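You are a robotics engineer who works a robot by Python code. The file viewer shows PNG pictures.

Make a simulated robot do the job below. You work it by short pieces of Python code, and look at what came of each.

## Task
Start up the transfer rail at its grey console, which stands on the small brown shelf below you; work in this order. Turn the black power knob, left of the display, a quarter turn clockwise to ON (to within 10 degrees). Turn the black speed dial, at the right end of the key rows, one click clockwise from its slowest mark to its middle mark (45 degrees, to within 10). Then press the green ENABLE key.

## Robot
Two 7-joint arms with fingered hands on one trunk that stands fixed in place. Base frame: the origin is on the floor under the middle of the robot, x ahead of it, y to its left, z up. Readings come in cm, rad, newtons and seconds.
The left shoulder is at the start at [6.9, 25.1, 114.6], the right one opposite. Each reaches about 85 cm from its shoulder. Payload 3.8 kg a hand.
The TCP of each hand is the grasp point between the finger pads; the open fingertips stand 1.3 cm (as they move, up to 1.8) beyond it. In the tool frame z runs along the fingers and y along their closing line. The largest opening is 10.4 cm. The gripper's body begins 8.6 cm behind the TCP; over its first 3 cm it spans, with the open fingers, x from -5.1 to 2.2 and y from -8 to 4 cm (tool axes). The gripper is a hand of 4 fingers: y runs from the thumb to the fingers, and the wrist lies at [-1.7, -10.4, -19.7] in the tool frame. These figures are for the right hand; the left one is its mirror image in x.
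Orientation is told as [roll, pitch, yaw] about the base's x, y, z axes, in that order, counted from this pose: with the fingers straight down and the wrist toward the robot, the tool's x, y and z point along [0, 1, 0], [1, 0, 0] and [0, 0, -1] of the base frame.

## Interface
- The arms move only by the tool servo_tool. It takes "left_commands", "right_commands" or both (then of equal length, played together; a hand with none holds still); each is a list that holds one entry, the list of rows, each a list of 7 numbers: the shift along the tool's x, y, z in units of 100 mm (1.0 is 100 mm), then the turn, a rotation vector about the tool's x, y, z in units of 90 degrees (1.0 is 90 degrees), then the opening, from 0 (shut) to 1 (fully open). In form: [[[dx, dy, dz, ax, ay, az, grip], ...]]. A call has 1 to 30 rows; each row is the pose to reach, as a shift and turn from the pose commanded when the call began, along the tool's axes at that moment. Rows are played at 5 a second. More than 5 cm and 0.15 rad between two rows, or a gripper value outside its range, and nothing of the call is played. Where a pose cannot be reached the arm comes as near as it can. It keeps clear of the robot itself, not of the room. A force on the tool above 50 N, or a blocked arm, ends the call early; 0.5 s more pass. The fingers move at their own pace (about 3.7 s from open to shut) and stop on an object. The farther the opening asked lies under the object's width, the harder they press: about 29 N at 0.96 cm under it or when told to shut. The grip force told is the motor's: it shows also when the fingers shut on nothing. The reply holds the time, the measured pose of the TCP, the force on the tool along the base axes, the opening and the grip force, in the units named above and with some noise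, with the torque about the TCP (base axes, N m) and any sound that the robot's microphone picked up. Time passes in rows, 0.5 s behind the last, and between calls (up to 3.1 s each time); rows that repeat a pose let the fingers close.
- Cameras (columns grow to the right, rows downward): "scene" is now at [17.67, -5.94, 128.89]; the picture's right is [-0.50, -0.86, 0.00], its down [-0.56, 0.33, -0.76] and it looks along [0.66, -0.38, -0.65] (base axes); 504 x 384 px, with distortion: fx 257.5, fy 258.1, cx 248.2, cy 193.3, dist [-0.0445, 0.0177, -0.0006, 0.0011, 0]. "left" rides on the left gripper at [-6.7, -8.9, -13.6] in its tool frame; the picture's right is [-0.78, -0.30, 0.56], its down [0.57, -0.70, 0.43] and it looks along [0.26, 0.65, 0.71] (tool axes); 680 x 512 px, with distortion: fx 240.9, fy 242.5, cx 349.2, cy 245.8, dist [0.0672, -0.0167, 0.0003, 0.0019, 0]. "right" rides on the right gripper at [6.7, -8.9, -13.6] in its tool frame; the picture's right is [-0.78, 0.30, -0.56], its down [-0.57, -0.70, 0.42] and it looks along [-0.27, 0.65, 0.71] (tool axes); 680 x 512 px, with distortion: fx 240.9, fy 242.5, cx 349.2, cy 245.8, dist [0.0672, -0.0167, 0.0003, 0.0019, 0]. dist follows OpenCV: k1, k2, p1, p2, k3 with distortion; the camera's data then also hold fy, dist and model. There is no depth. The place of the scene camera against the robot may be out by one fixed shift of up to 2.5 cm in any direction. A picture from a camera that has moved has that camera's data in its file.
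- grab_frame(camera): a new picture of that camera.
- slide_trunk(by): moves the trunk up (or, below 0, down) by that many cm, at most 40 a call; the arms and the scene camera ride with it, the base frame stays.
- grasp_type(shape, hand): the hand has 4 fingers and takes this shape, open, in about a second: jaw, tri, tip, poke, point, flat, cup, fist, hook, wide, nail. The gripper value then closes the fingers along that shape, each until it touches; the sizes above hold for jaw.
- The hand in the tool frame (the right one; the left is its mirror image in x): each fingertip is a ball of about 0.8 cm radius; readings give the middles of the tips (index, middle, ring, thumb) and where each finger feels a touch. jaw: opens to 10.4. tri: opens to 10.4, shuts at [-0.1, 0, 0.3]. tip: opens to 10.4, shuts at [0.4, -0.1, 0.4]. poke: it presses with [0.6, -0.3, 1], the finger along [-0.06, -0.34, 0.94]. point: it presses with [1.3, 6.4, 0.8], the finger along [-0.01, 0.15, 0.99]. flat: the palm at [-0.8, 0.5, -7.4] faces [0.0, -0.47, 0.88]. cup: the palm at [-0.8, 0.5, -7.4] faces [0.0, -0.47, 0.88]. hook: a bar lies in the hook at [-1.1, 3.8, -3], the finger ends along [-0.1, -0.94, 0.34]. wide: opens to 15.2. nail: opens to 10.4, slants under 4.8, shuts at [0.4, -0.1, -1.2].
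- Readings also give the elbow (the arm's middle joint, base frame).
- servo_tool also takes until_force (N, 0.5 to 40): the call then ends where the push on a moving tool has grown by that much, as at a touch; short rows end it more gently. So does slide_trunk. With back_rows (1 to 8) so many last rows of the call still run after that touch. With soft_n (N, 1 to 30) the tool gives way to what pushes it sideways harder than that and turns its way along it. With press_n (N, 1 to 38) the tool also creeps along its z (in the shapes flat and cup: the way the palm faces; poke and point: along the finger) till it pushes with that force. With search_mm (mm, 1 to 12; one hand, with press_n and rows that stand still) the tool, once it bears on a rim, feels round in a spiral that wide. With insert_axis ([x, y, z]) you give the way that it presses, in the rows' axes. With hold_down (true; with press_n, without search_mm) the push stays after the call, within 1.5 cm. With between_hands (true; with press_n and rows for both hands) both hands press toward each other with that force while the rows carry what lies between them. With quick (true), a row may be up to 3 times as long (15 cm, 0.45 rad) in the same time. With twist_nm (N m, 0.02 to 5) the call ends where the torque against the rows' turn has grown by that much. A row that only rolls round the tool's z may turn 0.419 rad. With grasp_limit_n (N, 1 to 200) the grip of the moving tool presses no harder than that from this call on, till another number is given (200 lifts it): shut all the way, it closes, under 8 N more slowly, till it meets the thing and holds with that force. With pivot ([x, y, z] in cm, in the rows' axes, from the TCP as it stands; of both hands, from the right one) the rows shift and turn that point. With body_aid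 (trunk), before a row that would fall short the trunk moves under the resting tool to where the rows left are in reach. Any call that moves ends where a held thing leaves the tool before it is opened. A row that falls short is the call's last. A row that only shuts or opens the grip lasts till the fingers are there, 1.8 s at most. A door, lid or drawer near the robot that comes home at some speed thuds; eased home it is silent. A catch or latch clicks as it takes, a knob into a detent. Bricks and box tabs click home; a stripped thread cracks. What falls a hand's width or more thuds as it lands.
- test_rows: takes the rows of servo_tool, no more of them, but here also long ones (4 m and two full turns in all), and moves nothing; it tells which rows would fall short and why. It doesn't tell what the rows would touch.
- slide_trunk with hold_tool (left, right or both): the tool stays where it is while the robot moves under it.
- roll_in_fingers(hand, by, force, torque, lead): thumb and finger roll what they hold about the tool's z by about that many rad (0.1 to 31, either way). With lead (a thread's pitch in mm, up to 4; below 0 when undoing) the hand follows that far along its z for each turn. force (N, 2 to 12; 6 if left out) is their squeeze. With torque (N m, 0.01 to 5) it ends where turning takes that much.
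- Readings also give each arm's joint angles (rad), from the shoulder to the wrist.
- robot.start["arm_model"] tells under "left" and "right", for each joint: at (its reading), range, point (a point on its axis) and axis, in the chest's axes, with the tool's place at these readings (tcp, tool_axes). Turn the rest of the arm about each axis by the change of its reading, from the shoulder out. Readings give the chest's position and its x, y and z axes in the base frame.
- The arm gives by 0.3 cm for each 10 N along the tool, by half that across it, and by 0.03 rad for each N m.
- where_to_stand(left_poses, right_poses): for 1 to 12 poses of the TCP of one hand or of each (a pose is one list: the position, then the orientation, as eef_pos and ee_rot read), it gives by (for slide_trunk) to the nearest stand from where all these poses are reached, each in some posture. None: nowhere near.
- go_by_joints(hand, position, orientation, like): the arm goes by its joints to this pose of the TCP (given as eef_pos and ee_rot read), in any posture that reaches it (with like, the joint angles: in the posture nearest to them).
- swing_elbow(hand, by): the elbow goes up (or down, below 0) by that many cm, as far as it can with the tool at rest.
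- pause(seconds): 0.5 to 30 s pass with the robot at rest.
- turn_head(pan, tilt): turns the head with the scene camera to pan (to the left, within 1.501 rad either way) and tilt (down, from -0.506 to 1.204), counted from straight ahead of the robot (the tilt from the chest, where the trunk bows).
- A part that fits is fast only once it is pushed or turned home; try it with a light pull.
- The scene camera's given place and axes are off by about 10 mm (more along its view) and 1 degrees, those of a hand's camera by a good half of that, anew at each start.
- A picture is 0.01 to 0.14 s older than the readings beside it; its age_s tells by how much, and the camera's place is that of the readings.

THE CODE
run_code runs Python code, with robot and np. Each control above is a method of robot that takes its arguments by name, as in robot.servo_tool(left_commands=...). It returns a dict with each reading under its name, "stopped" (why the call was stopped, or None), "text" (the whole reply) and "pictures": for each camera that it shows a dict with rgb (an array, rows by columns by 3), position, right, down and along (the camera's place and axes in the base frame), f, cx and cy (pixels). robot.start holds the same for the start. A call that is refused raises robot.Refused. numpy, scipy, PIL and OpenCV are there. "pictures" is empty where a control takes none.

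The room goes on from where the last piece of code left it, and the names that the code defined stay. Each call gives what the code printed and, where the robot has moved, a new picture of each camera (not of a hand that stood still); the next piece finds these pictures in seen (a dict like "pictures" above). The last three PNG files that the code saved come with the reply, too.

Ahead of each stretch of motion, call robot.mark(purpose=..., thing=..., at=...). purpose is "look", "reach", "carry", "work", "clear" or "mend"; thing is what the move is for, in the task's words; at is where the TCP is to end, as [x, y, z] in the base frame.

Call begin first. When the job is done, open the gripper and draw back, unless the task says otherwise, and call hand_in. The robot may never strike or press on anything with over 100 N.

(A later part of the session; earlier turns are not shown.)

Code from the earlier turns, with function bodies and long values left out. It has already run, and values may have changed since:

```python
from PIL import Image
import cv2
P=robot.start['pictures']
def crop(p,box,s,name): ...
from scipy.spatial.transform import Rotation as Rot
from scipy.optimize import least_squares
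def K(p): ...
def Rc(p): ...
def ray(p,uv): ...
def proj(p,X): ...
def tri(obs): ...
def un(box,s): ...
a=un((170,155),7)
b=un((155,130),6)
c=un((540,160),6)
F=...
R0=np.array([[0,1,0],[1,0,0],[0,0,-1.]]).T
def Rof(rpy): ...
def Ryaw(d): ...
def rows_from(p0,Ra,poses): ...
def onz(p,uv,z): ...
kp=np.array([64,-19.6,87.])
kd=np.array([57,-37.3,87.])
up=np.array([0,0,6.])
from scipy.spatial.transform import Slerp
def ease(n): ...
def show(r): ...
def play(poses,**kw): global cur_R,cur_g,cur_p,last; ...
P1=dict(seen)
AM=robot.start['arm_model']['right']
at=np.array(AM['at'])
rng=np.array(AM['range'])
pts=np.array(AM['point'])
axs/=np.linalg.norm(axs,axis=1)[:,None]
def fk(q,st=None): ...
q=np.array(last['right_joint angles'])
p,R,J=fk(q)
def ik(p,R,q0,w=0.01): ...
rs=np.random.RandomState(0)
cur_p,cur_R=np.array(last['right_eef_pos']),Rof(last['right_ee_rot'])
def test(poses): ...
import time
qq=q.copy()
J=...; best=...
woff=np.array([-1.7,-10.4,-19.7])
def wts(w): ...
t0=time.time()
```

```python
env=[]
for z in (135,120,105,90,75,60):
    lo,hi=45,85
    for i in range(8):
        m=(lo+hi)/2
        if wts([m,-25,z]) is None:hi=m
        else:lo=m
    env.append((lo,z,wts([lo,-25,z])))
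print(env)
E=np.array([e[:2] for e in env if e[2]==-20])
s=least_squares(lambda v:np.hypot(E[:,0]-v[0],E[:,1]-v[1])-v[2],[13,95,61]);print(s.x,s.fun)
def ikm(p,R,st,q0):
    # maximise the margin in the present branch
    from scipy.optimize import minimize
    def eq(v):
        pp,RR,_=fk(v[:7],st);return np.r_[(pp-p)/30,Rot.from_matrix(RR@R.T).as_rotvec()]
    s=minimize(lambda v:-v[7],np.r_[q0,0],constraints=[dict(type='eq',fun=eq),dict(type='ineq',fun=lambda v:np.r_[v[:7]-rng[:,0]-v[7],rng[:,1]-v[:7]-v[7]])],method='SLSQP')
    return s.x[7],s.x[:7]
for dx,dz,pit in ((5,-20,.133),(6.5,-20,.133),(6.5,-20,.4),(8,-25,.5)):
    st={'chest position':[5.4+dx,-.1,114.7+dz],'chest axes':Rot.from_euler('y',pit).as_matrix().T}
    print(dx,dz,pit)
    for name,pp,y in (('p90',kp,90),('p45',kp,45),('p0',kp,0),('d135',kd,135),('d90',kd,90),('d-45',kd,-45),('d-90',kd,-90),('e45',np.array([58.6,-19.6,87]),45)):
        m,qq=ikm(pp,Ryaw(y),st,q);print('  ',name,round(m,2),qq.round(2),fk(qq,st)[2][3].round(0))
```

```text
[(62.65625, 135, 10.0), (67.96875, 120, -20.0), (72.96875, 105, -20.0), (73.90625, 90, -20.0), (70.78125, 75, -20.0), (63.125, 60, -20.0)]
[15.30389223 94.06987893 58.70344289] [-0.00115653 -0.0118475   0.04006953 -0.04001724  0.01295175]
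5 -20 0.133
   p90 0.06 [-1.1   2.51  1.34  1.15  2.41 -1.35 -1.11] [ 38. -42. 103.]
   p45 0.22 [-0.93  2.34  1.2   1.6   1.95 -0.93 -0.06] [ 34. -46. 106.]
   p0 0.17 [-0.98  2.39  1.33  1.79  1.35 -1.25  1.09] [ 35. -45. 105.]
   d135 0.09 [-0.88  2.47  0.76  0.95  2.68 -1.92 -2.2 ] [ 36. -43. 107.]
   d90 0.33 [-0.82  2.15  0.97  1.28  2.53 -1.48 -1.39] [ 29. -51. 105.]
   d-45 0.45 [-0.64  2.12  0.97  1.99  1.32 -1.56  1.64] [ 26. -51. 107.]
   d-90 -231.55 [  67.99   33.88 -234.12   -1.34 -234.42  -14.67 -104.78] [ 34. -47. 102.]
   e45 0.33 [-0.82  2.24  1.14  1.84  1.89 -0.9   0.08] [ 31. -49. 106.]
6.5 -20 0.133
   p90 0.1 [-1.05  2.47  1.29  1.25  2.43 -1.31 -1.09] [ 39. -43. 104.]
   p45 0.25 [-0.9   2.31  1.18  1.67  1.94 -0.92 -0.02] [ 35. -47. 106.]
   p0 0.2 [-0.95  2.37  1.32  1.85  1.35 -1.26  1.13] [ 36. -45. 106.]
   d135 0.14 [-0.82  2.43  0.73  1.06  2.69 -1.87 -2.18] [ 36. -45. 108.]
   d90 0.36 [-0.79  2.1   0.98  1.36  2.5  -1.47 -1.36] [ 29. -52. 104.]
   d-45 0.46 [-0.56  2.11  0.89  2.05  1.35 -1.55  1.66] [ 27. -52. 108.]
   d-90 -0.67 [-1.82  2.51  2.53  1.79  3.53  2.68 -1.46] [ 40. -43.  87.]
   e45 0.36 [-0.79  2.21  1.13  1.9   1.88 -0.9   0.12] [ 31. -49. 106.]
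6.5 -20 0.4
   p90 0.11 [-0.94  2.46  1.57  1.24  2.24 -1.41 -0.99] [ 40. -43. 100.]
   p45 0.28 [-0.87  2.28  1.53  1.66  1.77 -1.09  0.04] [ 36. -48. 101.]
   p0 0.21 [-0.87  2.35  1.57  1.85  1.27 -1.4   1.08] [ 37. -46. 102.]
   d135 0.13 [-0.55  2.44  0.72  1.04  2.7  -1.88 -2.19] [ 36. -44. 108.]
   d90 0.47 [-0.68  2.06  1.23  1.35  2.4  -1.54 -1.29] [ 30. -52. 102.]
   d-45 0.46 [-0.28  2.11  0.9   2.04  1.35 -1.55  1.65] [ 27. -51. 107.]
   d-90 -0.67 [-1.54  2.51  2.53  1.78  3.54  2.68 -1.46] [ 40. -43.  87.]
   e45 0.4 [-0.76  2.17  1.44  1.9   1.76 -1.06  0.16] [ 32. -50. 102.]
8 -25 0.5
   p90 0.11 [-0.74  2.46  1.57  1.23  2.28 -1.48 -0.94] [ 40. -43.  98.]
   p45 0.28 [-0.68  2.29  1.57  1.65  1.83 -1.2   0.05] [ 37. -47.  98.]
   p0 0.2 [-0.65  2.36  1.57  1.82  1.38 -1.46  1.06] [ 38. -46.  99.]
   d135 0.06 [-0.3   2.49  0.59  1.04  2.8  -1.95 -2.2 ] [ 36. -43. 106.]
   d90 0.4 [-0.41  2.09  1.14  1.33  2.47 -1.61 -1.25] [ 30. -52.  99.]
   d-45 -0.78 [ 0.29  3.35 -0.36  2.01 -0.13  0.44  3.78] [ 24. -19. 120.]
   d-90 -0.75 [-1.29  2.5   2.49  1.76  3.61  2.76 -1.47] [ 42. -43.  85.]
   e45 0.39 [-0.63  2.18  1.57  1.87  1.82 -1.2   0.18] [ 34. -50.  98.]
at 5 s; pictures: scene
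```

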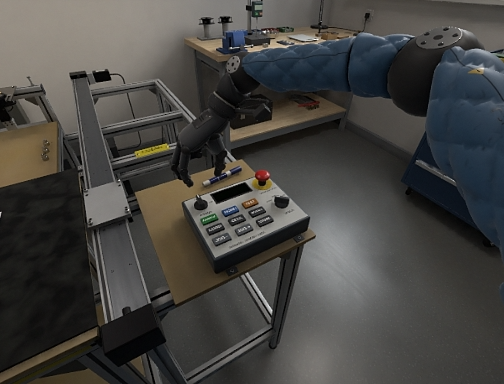

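```python
robot.mark(purpose='reach',thing='black power knob',at=cur_p.tolist())
r=robot.slide_trunk(by=-10,hold_tool='right');last=r;print(r['text'])
```

```text
t: 7.4
left_eef_pos: [59.26, 7.31, 111.93]
left_ee_rot: [0.002, 0.003, 0.0]
left_wrist_force: [0.2, 0.0, -0.6]
left_ft_torque: [0.03, 0.02, 0.0]
left_width: 10.34
left_grip_force: 0.0
left_shape: jaw
left_fingertips: [[-1.24, 5.91, 0.26], [1.12, 6.03, 0.42], [3.46, 5.95, 0.05], [0.09, -5.97, 0.07]]
left_joint angles: [1.986, 0.236, -0.908, 1.497, 1.026, -2.023, 0.977]
left_elbow: [41.43, 30.34, 112.24]
right_eef_pos: [61.97, -20.93, 95.93]
right_ee_rot: [-0.008, -0.003, 1.472]
right_wrist_force: [-0.1, 0.9, -1.0]
right_ft_torque: [-0.03, 0.01, 0.0]
right_width: 4.84
right_grip_force: 0.0
right_shape: tri
right_fingertips: [[1.01, 3.18, 0.44], [-1.09, 3.2, 0.32], [-2.97, -0.7, -5.49], [-0.06, -3.28, 0.32]]
right_joint angles: [-0.822, 2.466, 1.042, 1.292, 2.571, -1.173, -1.112]
right_elbow: [34.24, -42.95, 116.69]
trunk travel left (down, up): [-19.8, 55.8]
chest position: [8.98, -0.06, 104.7]
chest axes: [[0.9732, 0.0001, -0.2298], [0.0, 1.0, 0.0006], [0.2298, -0.0006, 0.9732]]
head pan, tilt: [-0.527, 0.702]
at 7 s; pictures: scene, left
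```

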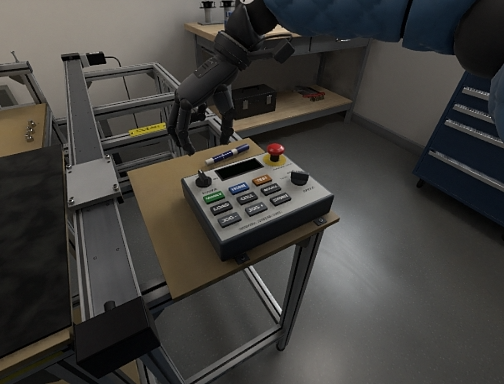

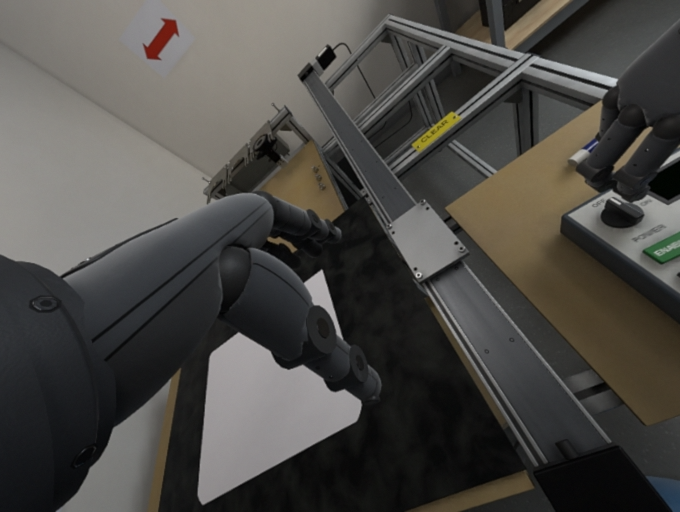

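```python
P2=dict(seen);R2=last
r=robot.slide_trunk(by=-10,hold_tool='right');last=r;print(r['text'])
cur_p,cur_R=np.array(last['right_eef_pos']),Rof(last['right_ee_rot'])
for name,ys in (('A',(135,90)),('B',(-45,-90))):
    poses=[(kp+up,Ryaw(90),.4),(kp,Ryaw(90),.4),(kp,Ryaw(45),.4),(kp,Ryaw(-5),.4),(kp+up,Ryaw(0),.4),((kp+kd)/2+up,Ryaw(ys[0]/2),.4),(kd+up,Ryaw(ys[0]),.4),(kd,Ryaw(ys[0]),.4),(kd,Ryaw(ys[1]-5),.4),(kd+up,Ryaw(ys[1]),.4)]
    print(name,test(poses))
```

```text
t: 9.6
left_eef_pos: [59.31, 7.27, 101.95]
left_ee_rot: [0.002, 0.001, 0.0]
left_wrist_force: [-1.4, 0.5, -0.8]
left_ft_torque: [0.04, -0.01, 0.02]
left_width: 10.39
left_grip_force: 0.0
left_shape: jaw
left_fingertips: [[-1.24, 5.91, 0.26], [1.12, 6.03, 0.42], [3.46, 5.95, 0.05], [0.09, -5.97, 0.07]]
left_joint angles: [2.183, 0.316, -0.995, 1.658, 1.206, -2.023, 1.148]
left_elbow: [44.6, 32.39, 104.0]
right_eef_pos: [61.94, -20.94, 95.98]
right_ee_rot: [-0.008, -0.001, 1.472]
right_wrist_force: [0.4, -0.2, -0.7]
right_ft_torque: [-0.01, -0.01, 0.0]
right_width: 4.84
right_grip_force: 0.0
right_shape: tri
right_fingertips: [[1.01, 3.18, 0.44], [-1.09, 3.2, 0.32], [-2.97, -0.7, -5.49], [-0.06, -3.28, 0.32]]
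right_joint angles: [-0.515, 2.424, 1.108, 1.344, 2.578, -1.326, -0.96]
right_elbow: [35.47, -44.46, 110.29]
trunk travel left (down, up): [-9.8, 65.8]
chest position: [13.28, -0.04, 94.91]
chest axes: [[0.9381, 0.0002, -0.3463], [0.0, 1.0, 0.0006], [0.3463, -0.0006, 0.9381]]
head pan, tilt: [-0.527, 0.702]
A every row is in reach

B every row is in reach
at 10 s; pictures: scene, left
```

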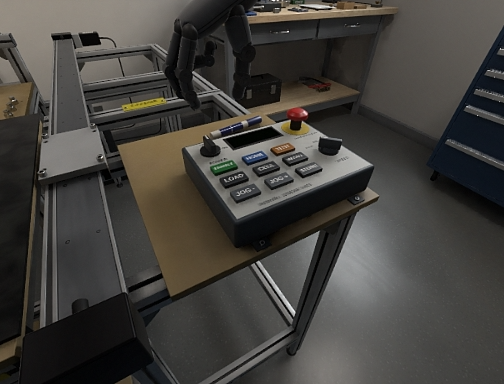

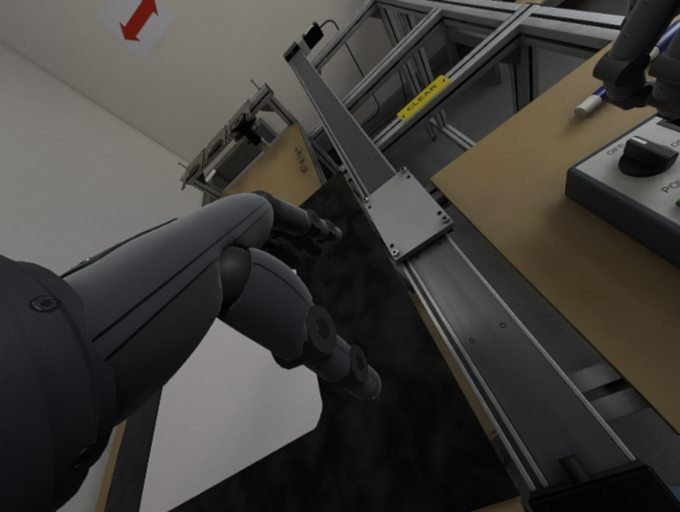

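```python
def grab(cam,n=4):
    L=[robot.grab_frame(camera=cam)['pictures'][cam] for i in range(n)]
    p=dict(L[-1]);p['rgb']=np.mean([l['rgb'] for l in L],0).round().astype(np.uint8)
    for k in('position','right','down','along'):p[k]=np.mean([l[k] for l in L],0)
    return p
P3={k:grab(k) for k in('scene','left','right')}
def crop(p,box,s,name,gam=.7,marks=None):
    A=(255*(p['rgb']/255.)**gam).astype(np.uint8)
    im=Image.fromarray(A).crop(box)
    im=np.array(im.resize((im.width*s,im.height*s),Image.BICUBIC))
    if marks is not None:
        for u,v in marks: cv2.circle(im,(int(round((u-box[0]+.5)*s-.5)),int(round((v-box[1]+.5)*s-.5))),2,(255,0,0),-1)
    Image.fromarray(im).save(name)
crop(P3['scene'],(170,70,380,255),6,'a.png')
crop(P3['left'],(555,60,680,230),7,'b.png')
crop(P3['right'],(150,190,400,510),4,'c.png')
```

```text
at 10 s; pictures: a.png, b.png, c.png
```

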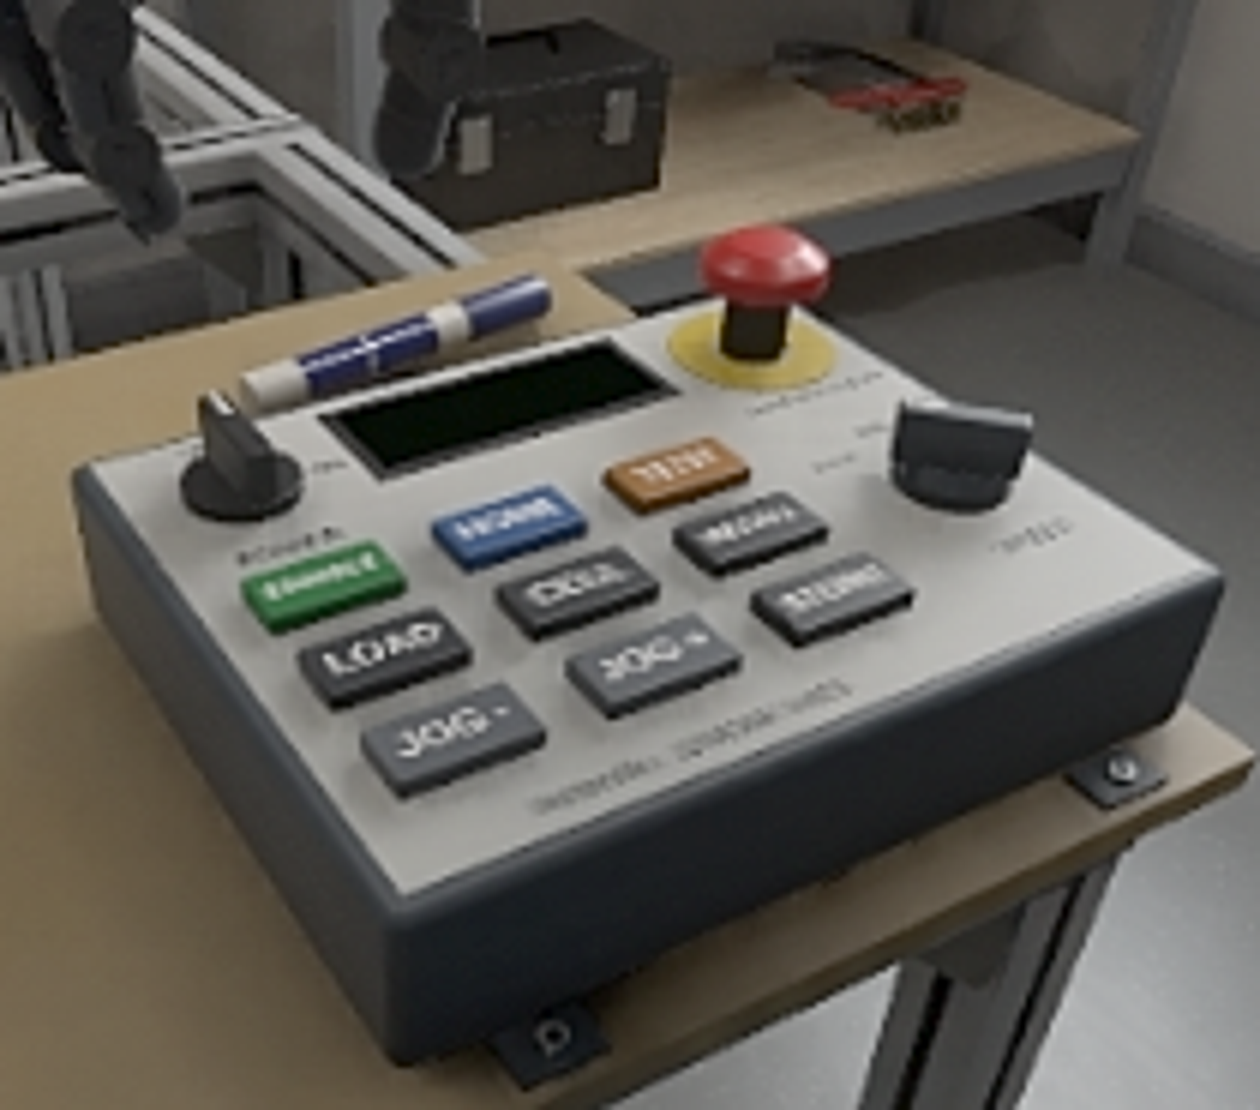

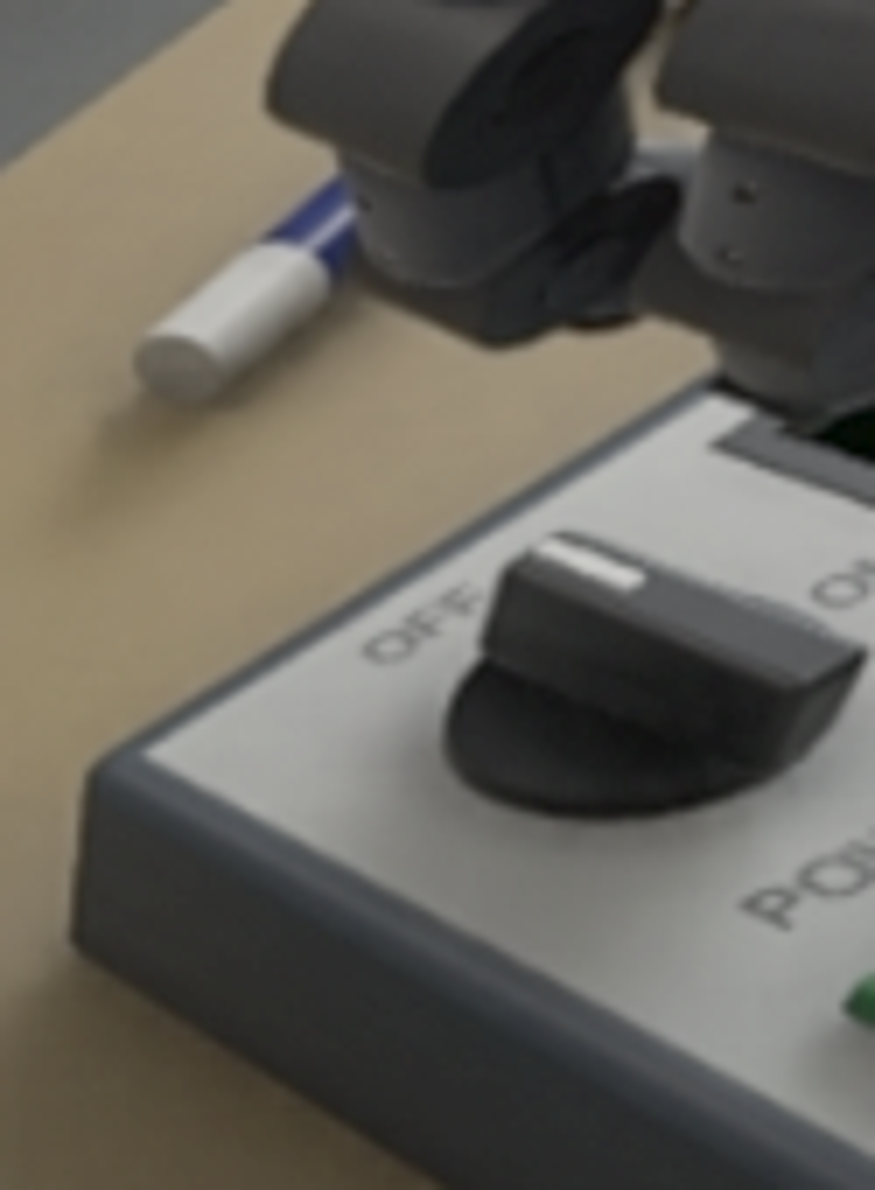

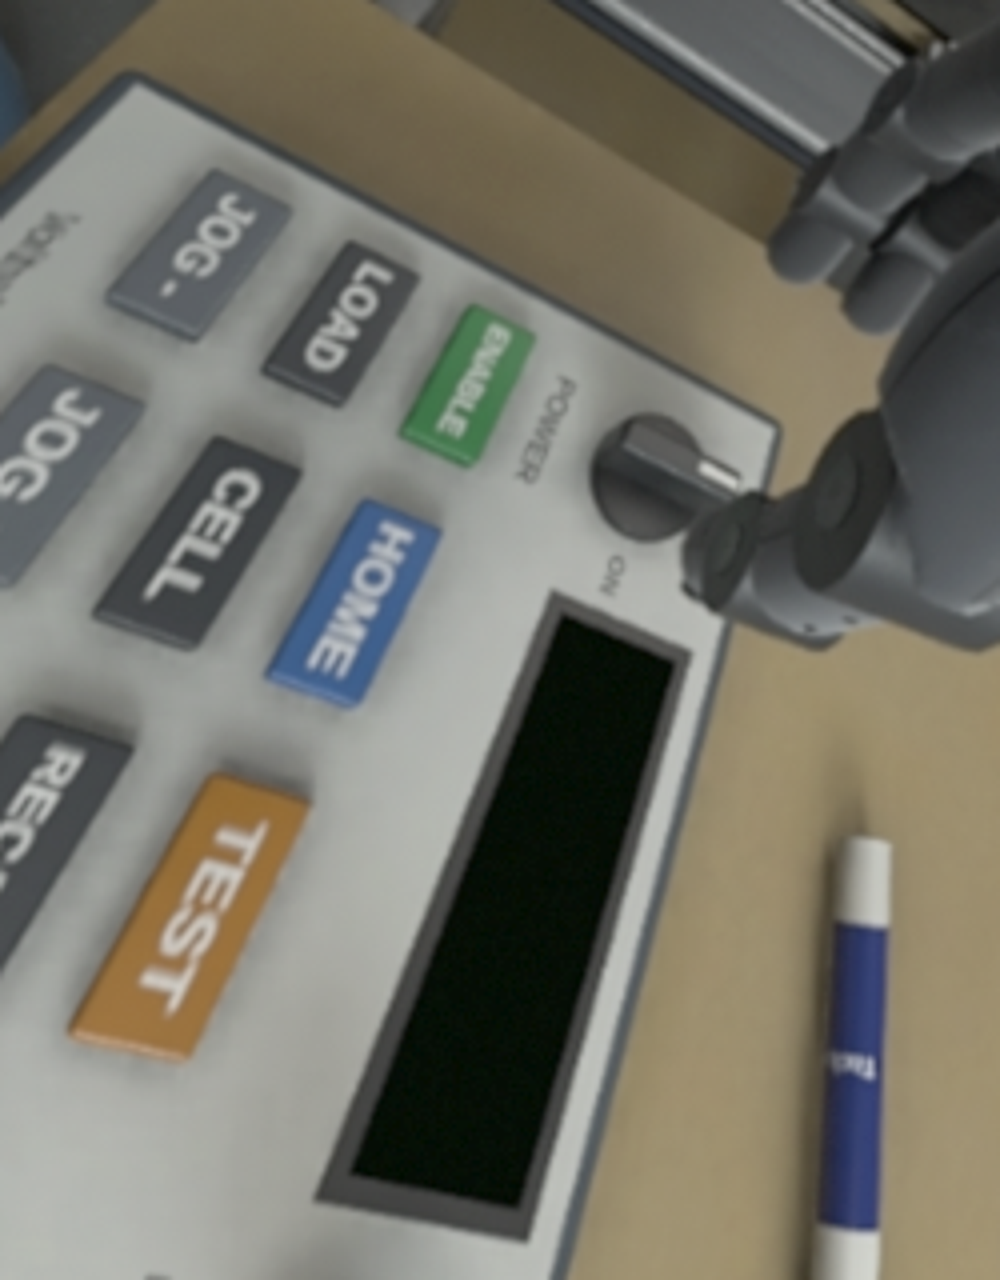

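```python
crop(P2['scene'],(170,120,345,265),7,'a2.png')
crop(P2['left'],(550,130,680,280),7,'b2.png')
crop(P3['right'],(280,230,400,360),8,'c2.png',gam=.55)
```

```text
at 10 s; pictures: a2.png, b2.png, c2.png
```

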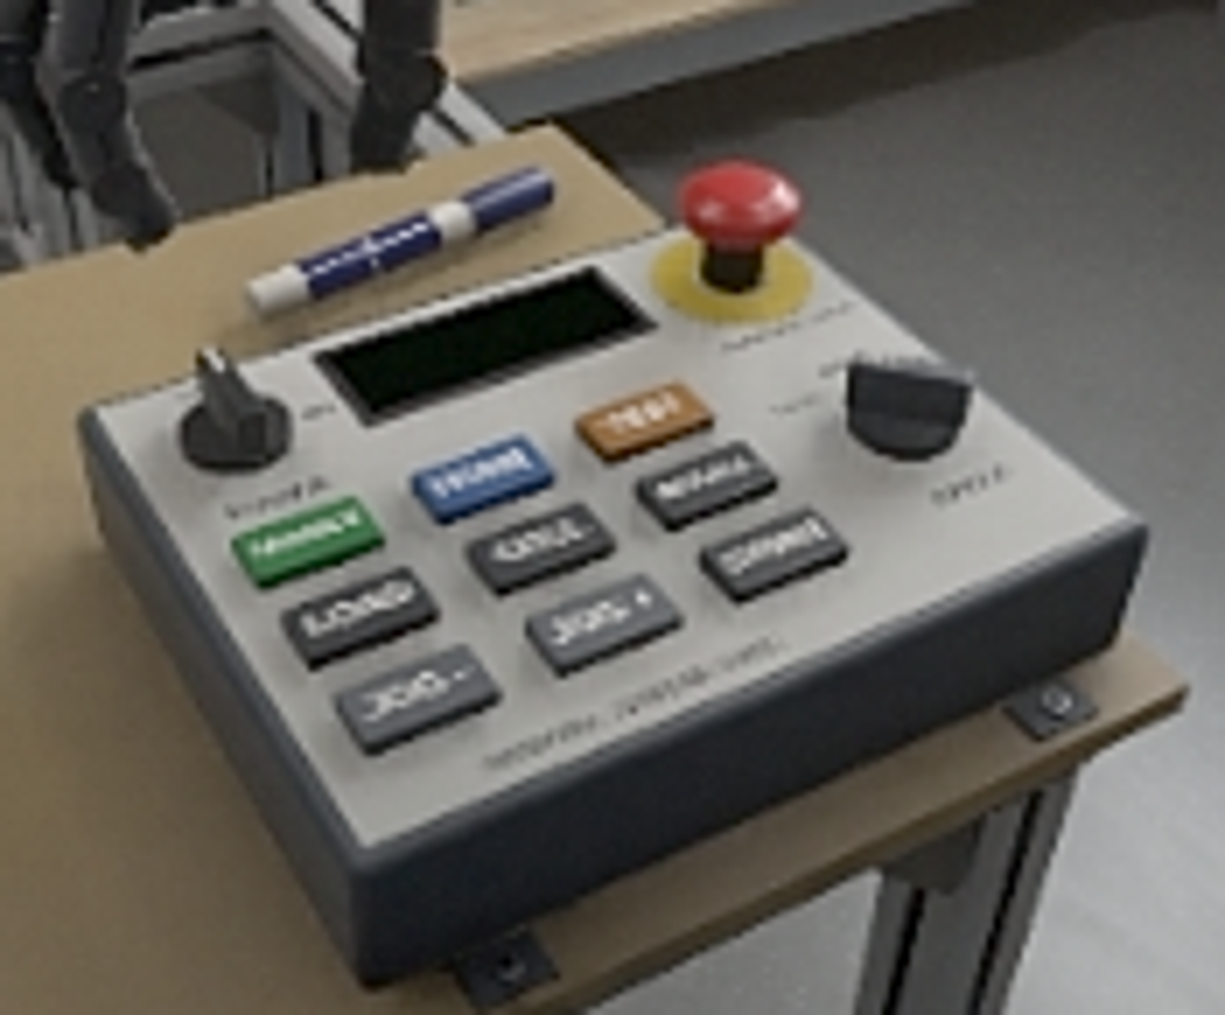

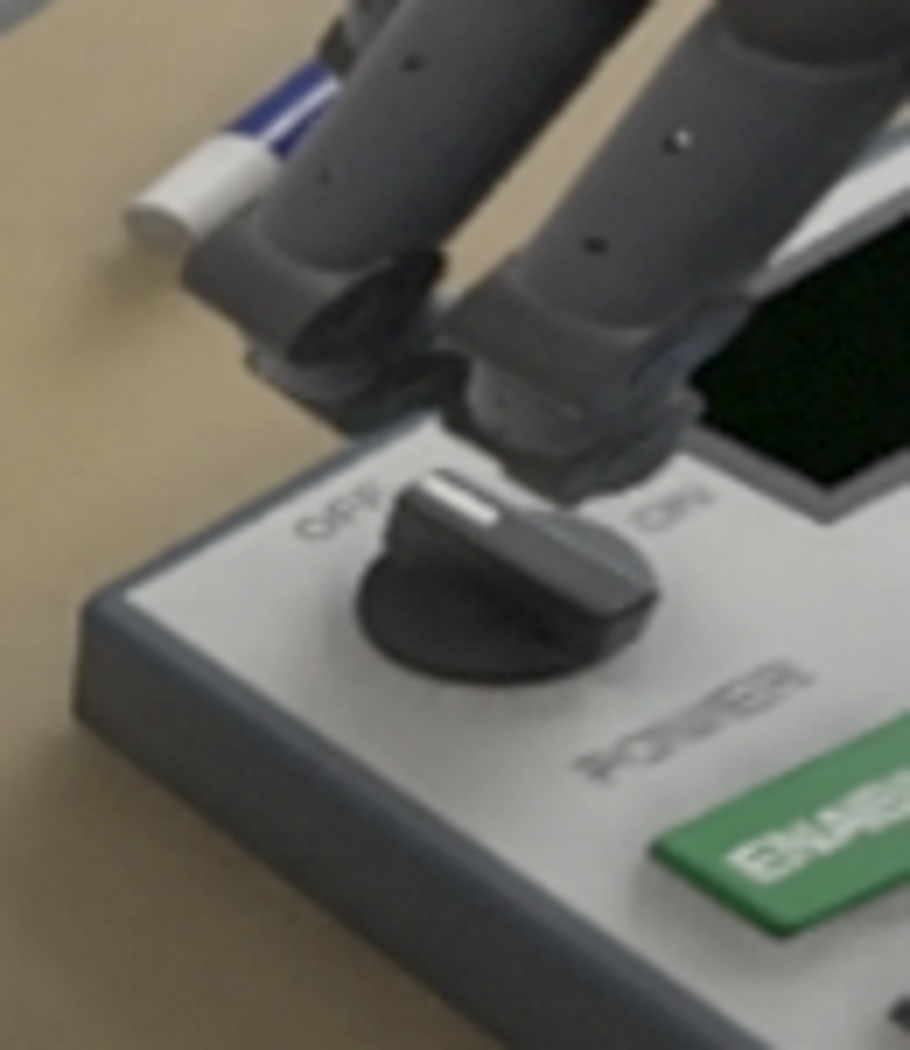

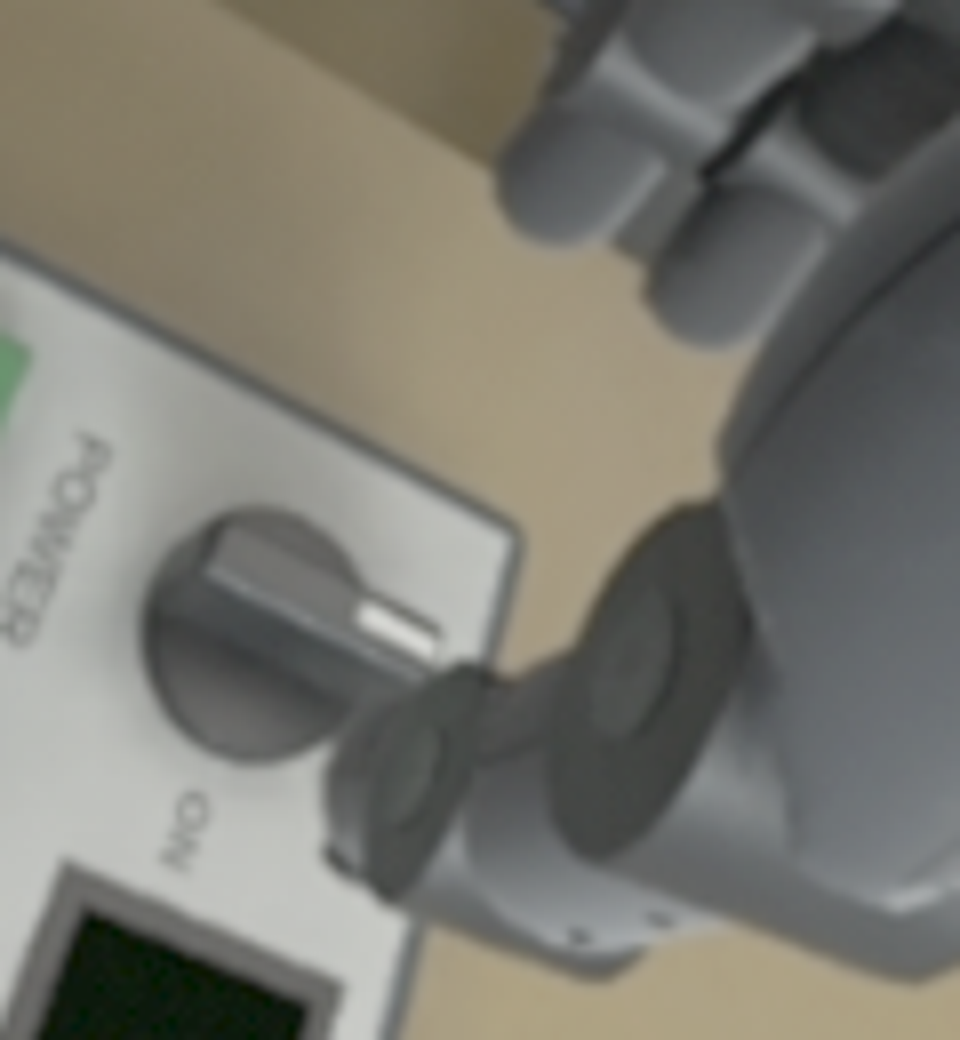

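```python
V={'s0':('scene',P['scene']),'r0':('right',P['right']),'l0':('left',P['left']),'s2':('scene',P2['scene']),'l2':('left',P2['left']),'s3':('scene',P3['scene']),'l3':('left',P3['left']),'r3':('right',P3['right'])}
O={k:{ {'scene':'s0','right':'r0','left':'l0'}[n]:uv for n,uv in v.items()} for k,v in F.items() if k not in('pentip','penring','estop')}
s3=un((170,70),6);l3=un((555,60),7);r3=un((150,190),4);s2=un((170,120),7);l2=un((550,130),7);r3b=un((280,230),8);s1=un((160,110),8)
def add(k,**kw):O.setdefault(k,{}).update(kw)
add('cornerBL',s3=s3(91,465),l3=l3(141,753),r3=r3b(510,540),s2=s2(95,410),l2=l2(124,597))
add('cornerFL',s3=s3(405,897),r3=r3(137,83),s2=s2(364,848))
add('cornerFR',s3=s3(1208,571),s2=s2(1133,519))
add('dispBL',s3=s3(315,415),l3=l3(709,445),r3=r3(692,654),s2=s2(311,354))
add('dispFL',s3=s3(381,482),r3=r3(553,590),s2=s2(366,428),l2=l2(828,525))
add('dispBR',s3=s3(611,336),r3=r3(528,1241),s2=s2(596,264))
add('dispFR',s3=s3(683,393),r3=r3(313,1200),s2=s2(660,324))
add('enable',s3=s3(324,576),r3=r3(471,383),s2=s2(307,533))
add('home',s3=s3(510,518),r3=r3(356,600),s2=s2(484,471))
add('test',s3=s3(678,467),r3=r3(196,912),s2=s2(646,414))
add('store',s3=s3(834,588),s2=s2(776,547))
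add('jog-',s3=s3(454,728),r3=r3(201,252),s2=s2(417,690))
add('pwrmark',s3=s3(220,402),l3=l3(589,563),r3=r3b(398,628),s2=s2(209,361),l2=l2(460,499))
add('barend',l3=l3(826,668),r3=r3b(222,548),l2=l2(632,602),l0=c(487,552),s3=s3(259,454))
add('screwL',s0=a(430,806),r0=b(157,575),s2=s2(509,966),s3=s3(551,1036))
add('screwR',s0=a(903,577),r0=b(708,912),s2=s2(1056,700),s3=s3(1122,770))
add('yellow',s0=a(642,203),r0=b(974,508),s2=s2(731,276),s3=s3(751,348))
add('shelfFR',s0=a(1015,561),s2=s2(1187,687),s3=s3(1256,752),r0=b(805,1015))
def tips(r):return np.array(r['right_fingertips'])@Rof(r['right_ee_rot']).T+r['right_eef_pos']
T=tips(last)
KN=[('r3',T[0],r3b(558,182),1.),('r3',T[1],r3b(712,288),1.),('s3',T[0],s3(153,205),1.2),('s3',T[3],s3(405,148),1.2),('s2',T[0],s2(148,215),1.2),('s2',T[3],s2(380,142),1.2),('s0',T[0],s1(240,588),1.2),('s0',T[3],s1(460,500),1.2)]
cams=['scene','right','left']
def corr(p,e):
    R=Rc(p);q=dict(p);q['position']=np.array(p['position'])+R@e[:3];R=R@Rot.from_rotvec(e[3:6]).as_matrix()
    q['right'],q['down'],q['along']=R.T;return q
def ba(verbose=True):
    global CE,X3,VE
    names=[k for k in O if len(O[k])>1];vs=list(V)
    x0=np.r_[np.zeros(18+6*len(vs)),np.concatenate([tri([(V[v][1],uv) for v,uv in O[k].items()])[0] for k in names])]
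    n0=18+6*len(vs)
    def f(x):
        ce=x[:18].reshape(3,6);ve=x[18:n0].reshape(-1,6);X=dict(zip(names,x[n0:].reshape(-1,3)))
        res=[]
        for i,v in enumerate(vs):
            p=corr(V[v][1],ce[cams.index(V[v][0])]+ve[i])
            ks=[k for k in names if v in O[k]]
            if ks:res.append(((proj(p,[X[k] for k in ks])-[O[k][v] for k in ks])/.4).ravel())
            for vv,Y,uv,sg in KN:
                if vv==v:res.append((proj(p,Y)[0]-uv)/sg)
        res.append((ce/np.array([[1.2]*3+[.015]*3,[.4]*3+[.008]*3,[.4]*3+[.008]*3])).ravel())
        res.append((ve/np.array([.05]*3+[.0015]*3)).ravel())
        return np.concatenate(res)
    s=least_squares(f,x0,loss='soft_l1',f_scale=2,x_scale='jac')
    CE=dict(zip(cams,s.x[:18].reshape(3,6)));X3=dict(zip(names,s.x[n0:].reshape(-1,3)));VE=dict(zip(vs,s.x[18:n0].reshape(-1,6)))
    sd=np.sqrt(np.diag(np.linalg.inv(s.jac.T@s.jac)))[n0:].reshape(-1,3)
    print('rms',np.sqrt(np.mean(s.fun**2)),abs(s.fun).max())
    for k in cams:print(k,CE[k].round(3))
    for k,d in zip(names,sd):print(k,X3[k].round(2),d.round(2))
def CV(v):return corr(V[v][1],CE[V[v][0]]+VE[v])
ba()
for v,Y,uv,sg in KN:print(v,(proj(CV(v),Y)[0]-uv).round(1))
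```

```text
rms 0.5892814942552947 2.7132357262761113
scene [ 6.69e-01 -1.39e+00  1.51e-01 -1.30e-02  1.00e-03 -9.00e-03]
right [ 0.312  0.392 -1.085  0.002 -0.009 -0.   ]
left [ 0.394 -0.397 -0.31  -0.004  0.006 -0.   ]
cornerBL [ 66.43 -16.57  86.39] [0.09 0.08 0.11]
cornerFL [ 47.65 -16.52  86.41] [0.07 0.08 0.11]
cornerFR [ 47.53 -40.21  86.4 ] [0.15 0.13 0.19]
dispBL [ 65.77 -23.32  86.44] [0.09 0.07 0.11]
dispFL [ 61.66 -23.28  86.44] [0.08 0.07 0.11]
dispBR [ 65.64 -33.51  86.58] [0.13 0.1  0.17]
dispFR [ 61.57 -33.52  86.58] [0.11 0.09 0.15]
enable [ 57.65 -19.68  86.92] [0.07 0.07 0.11]
home [ 57.56 -25.07  87.  ] [0.08 0.07 0.12]
test [ 57.57 -30.42  86.99] [0.09 0.08 0.13]
store [ 50.97 -30.37  87.03] [0.12 0.09 0.15]
jog- [ 51.03 -19.66  86.92] [0.07 0.07 0.11]
pwrmark [ 64.07 -19.72  88.66] [0.08 0.07 0.1 ]
barend [ 61.42 -19.76  88.49] [0.08 0.07 0.1 ]
screwL [ 46.17 -19.41  81.72] [0.1  0.09 0.16]
screwR [ 46.18 -37.42  81.72] [0.15 0.13 0.2 ]
yellow [ 63.   -37.19  86.44] [0.19 0.13 0.19]
shelfFR [ 45.19 -41.86  81.08] [0.17 0.16 0.24]
r3 [-0.3  0.2]
r3 [ 0. -0.]
s3 [ 0.1 -0.3]
s3 [-0.3 -1.3]
s2 [0.1 0.3]
s2 [-0.3 -0.1]
s0 [-0.2 -0.4]
s0 [-0.6  0.1]
at 10 s; pictures: none, as the robot has not moved
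```

```python
def rect(p,cx,cy,z,h=3.5,s=60,gam=.6):
    n=int(2*h*s);g=(np.arange(n)+.5)/s-h
    XX,YY=np.meshgrid(cx-g,cy-g,indexing='ij')
    uv=proj(p,np.c_[XX.ravel(),YY.ravel(),np.full(n*n,z)]).reshape(n,n,2).astype(np.float32)
    A=(255*(p['rgb']/255.)**gam).astype(np.uint8)
    im=cv2.remap(A,uv[...,0],uv[...,1],cv2.INTER_CUBIC)
    for i in range(-int(h),int(h)+1):
        for j in range(-int(h),int(h)+1):
            cv2.circle(im,(int((h+i)*s),int((h+j)*s)),3 if i==j==0 else 1,(255,0,0),-1)
    return im
def circ(im,r,h=3.5,s=60):
    cv2.circle(im,(int(h*s),int(h*s)),int(r*s),(0,255,0),1);return im
kx,ky=62.95,-19.74
Image.fromarray(np.vstack([np.hstack([circ(rect(CV(v),kx,ky,z),1.6) for v in('r3','l2','s3')]) for z in(86.45,86.85,88.62)])).save('a.png')
dx,dy=54.2,-37.2
Image.fromarray(np.vstack([np.hstack([circ(rect(CV(v),dx,dy,z),1.6) for v in('r0','s0','s3')]) for z in(86.45,86.85,88.62)])).save('b.png')
```

```text
at 10 s; pictures: a.png, b.png
```

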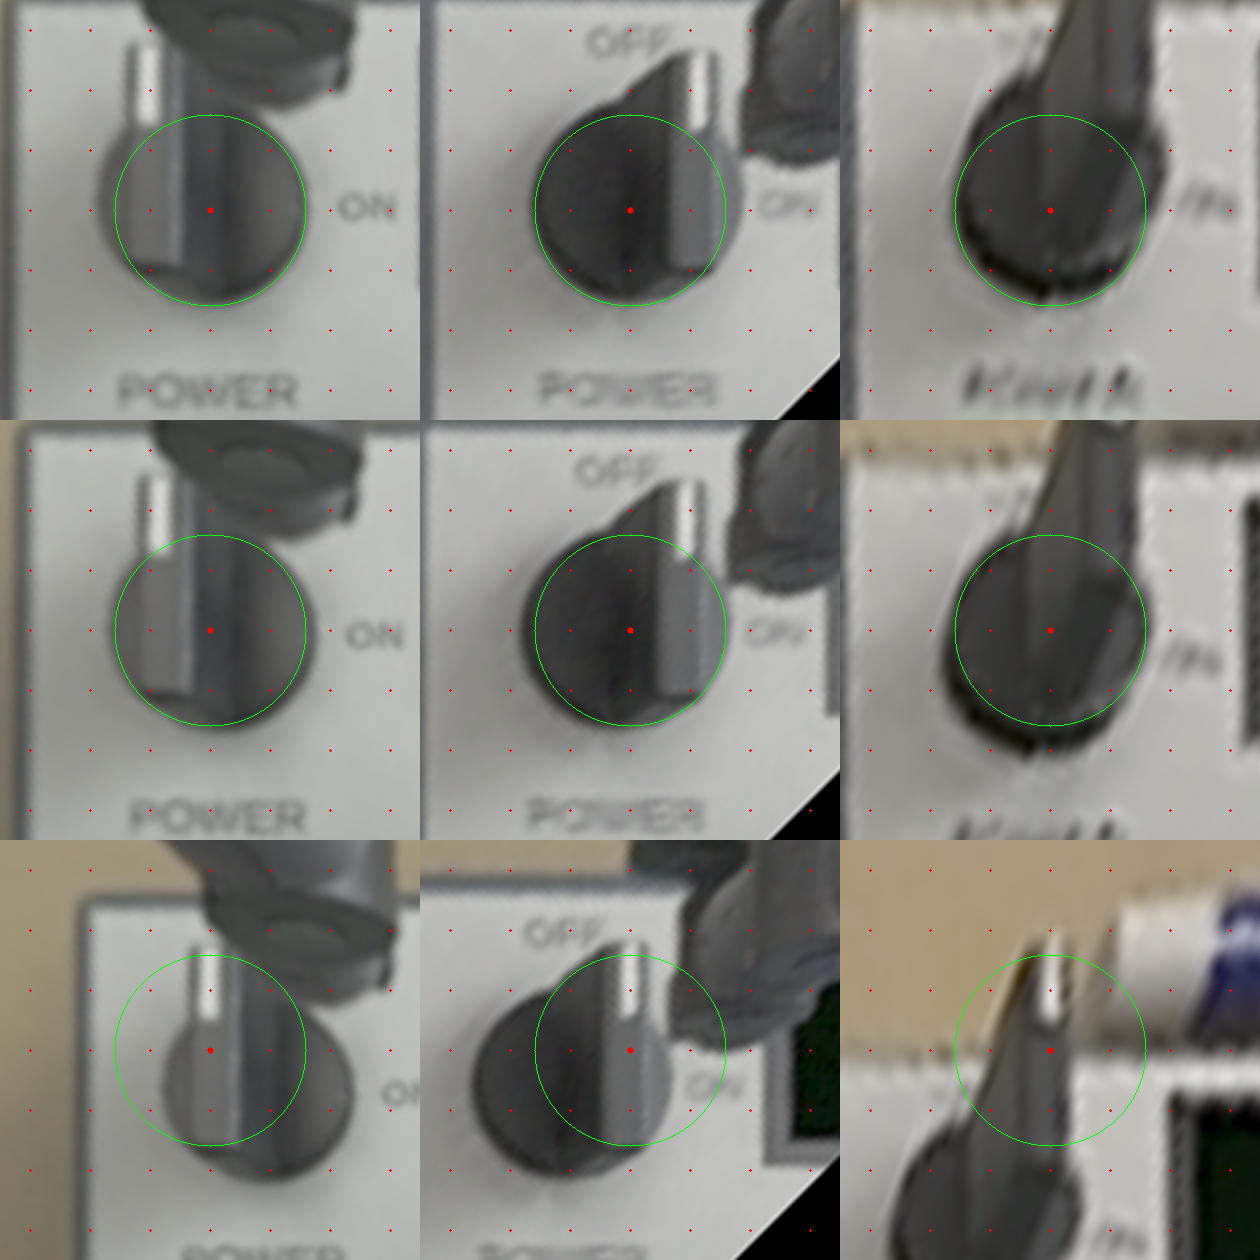

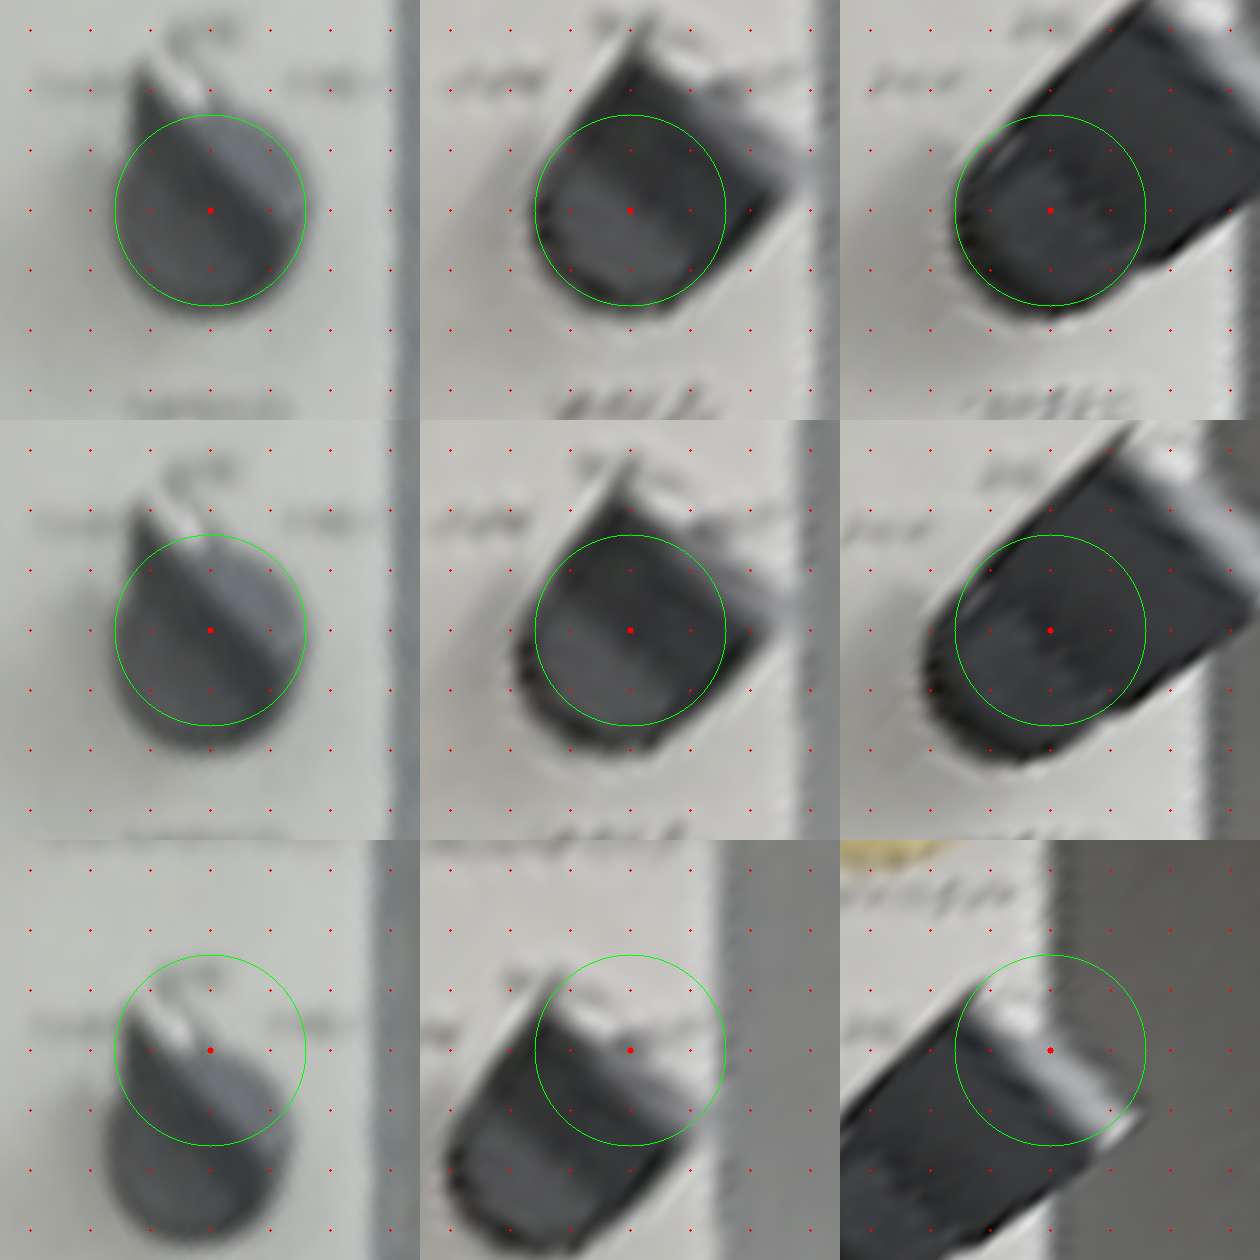

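```python
KP=np.array([63.0,-19.72,88.4]);off=np.array([-.08,0,0])
def onknob(Kc,y):return Kc-Ryaw(y)@off
def path(p1,R1_,g1,n,zpow=1.,xyend=1.):
    sl=Slerp([0,1],Rot.from_matrix([cur_R,R1_]));out=[]
    sm=lambda t:t*t*(3-2*t)
    for t in np.arange(1,n+1)/n:
        s=sm(min(1,t/xyend));sz=sm(t)**zpow
        out.append((cur_p+(p1-cur_p)*np.array([s,s,sz]),sl(s).as_matrix(),cur_g+(g1-cur_g)*s))
    return out
tgt=onknob(KP,89.7)
robot.mark(purpose='reach',thing='black power knob',at=tgt.tolist())
r=play(path(tgt,Ryaw(89.7),.27,10,1.2,.7),until_force=6)
P4={k:grab(k,2) for k in('scene','left','right')}
T=tips(last);print(T.round(2))
crop(P4['scene'],(170,100,260,190),9,'a.png')
crop(P4['left'],(555,60,680,230),6,'b.png')
crop(P4['right'],(290,220,410,350),7,'c.png',gam=.5,marks=proj(corr(P4['right'],CE['right']),[X3['pwrmark'],X3['barend'],T[0],T[1],T[3],X3['dispFL'],X3['cornerBL']]))
```

```text
stopped None
t 13.4
right_eef_pos [62.92, -19.68, 88.36]
right_ee_rot [0.006, -0.004, 1.564]
right_wrist_force [-0.2, -0.2, 0.0]
right_ft_torque [-0.03, -0.02, 0.02]
right_width 2.89
right_grip_force 0.1
right_fingertips [[0.92, 2.21, 0.4], [-1.12, 2.2, 0.35], [-2.97, -0.7, -5.49], [0.02, -2.31, 0.19]]
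right_joint angles [-0.724, 2.405, 1.223, 1.389, 2.471, -1.271, -1.03]
right_elbow [37.96, -44.59, 105.66]
  | right_shape: tri
  | right joints allow a turn about the tool's z of: [2.269, -0.349]
  | trunk travel left (down, up): [-9.8, 65.8]
  | chest position: [13.46, -0.09, 94.76]
[[ 62.01 -17.46  87.97]
 [ 64.05 -17.49  88.01]
 [ 65.92 -20.42  93.83]
 [ 62.88 -21.99  88.16]]
at 13 s; pictures: scene, right, a.png, b.png, c.png
```

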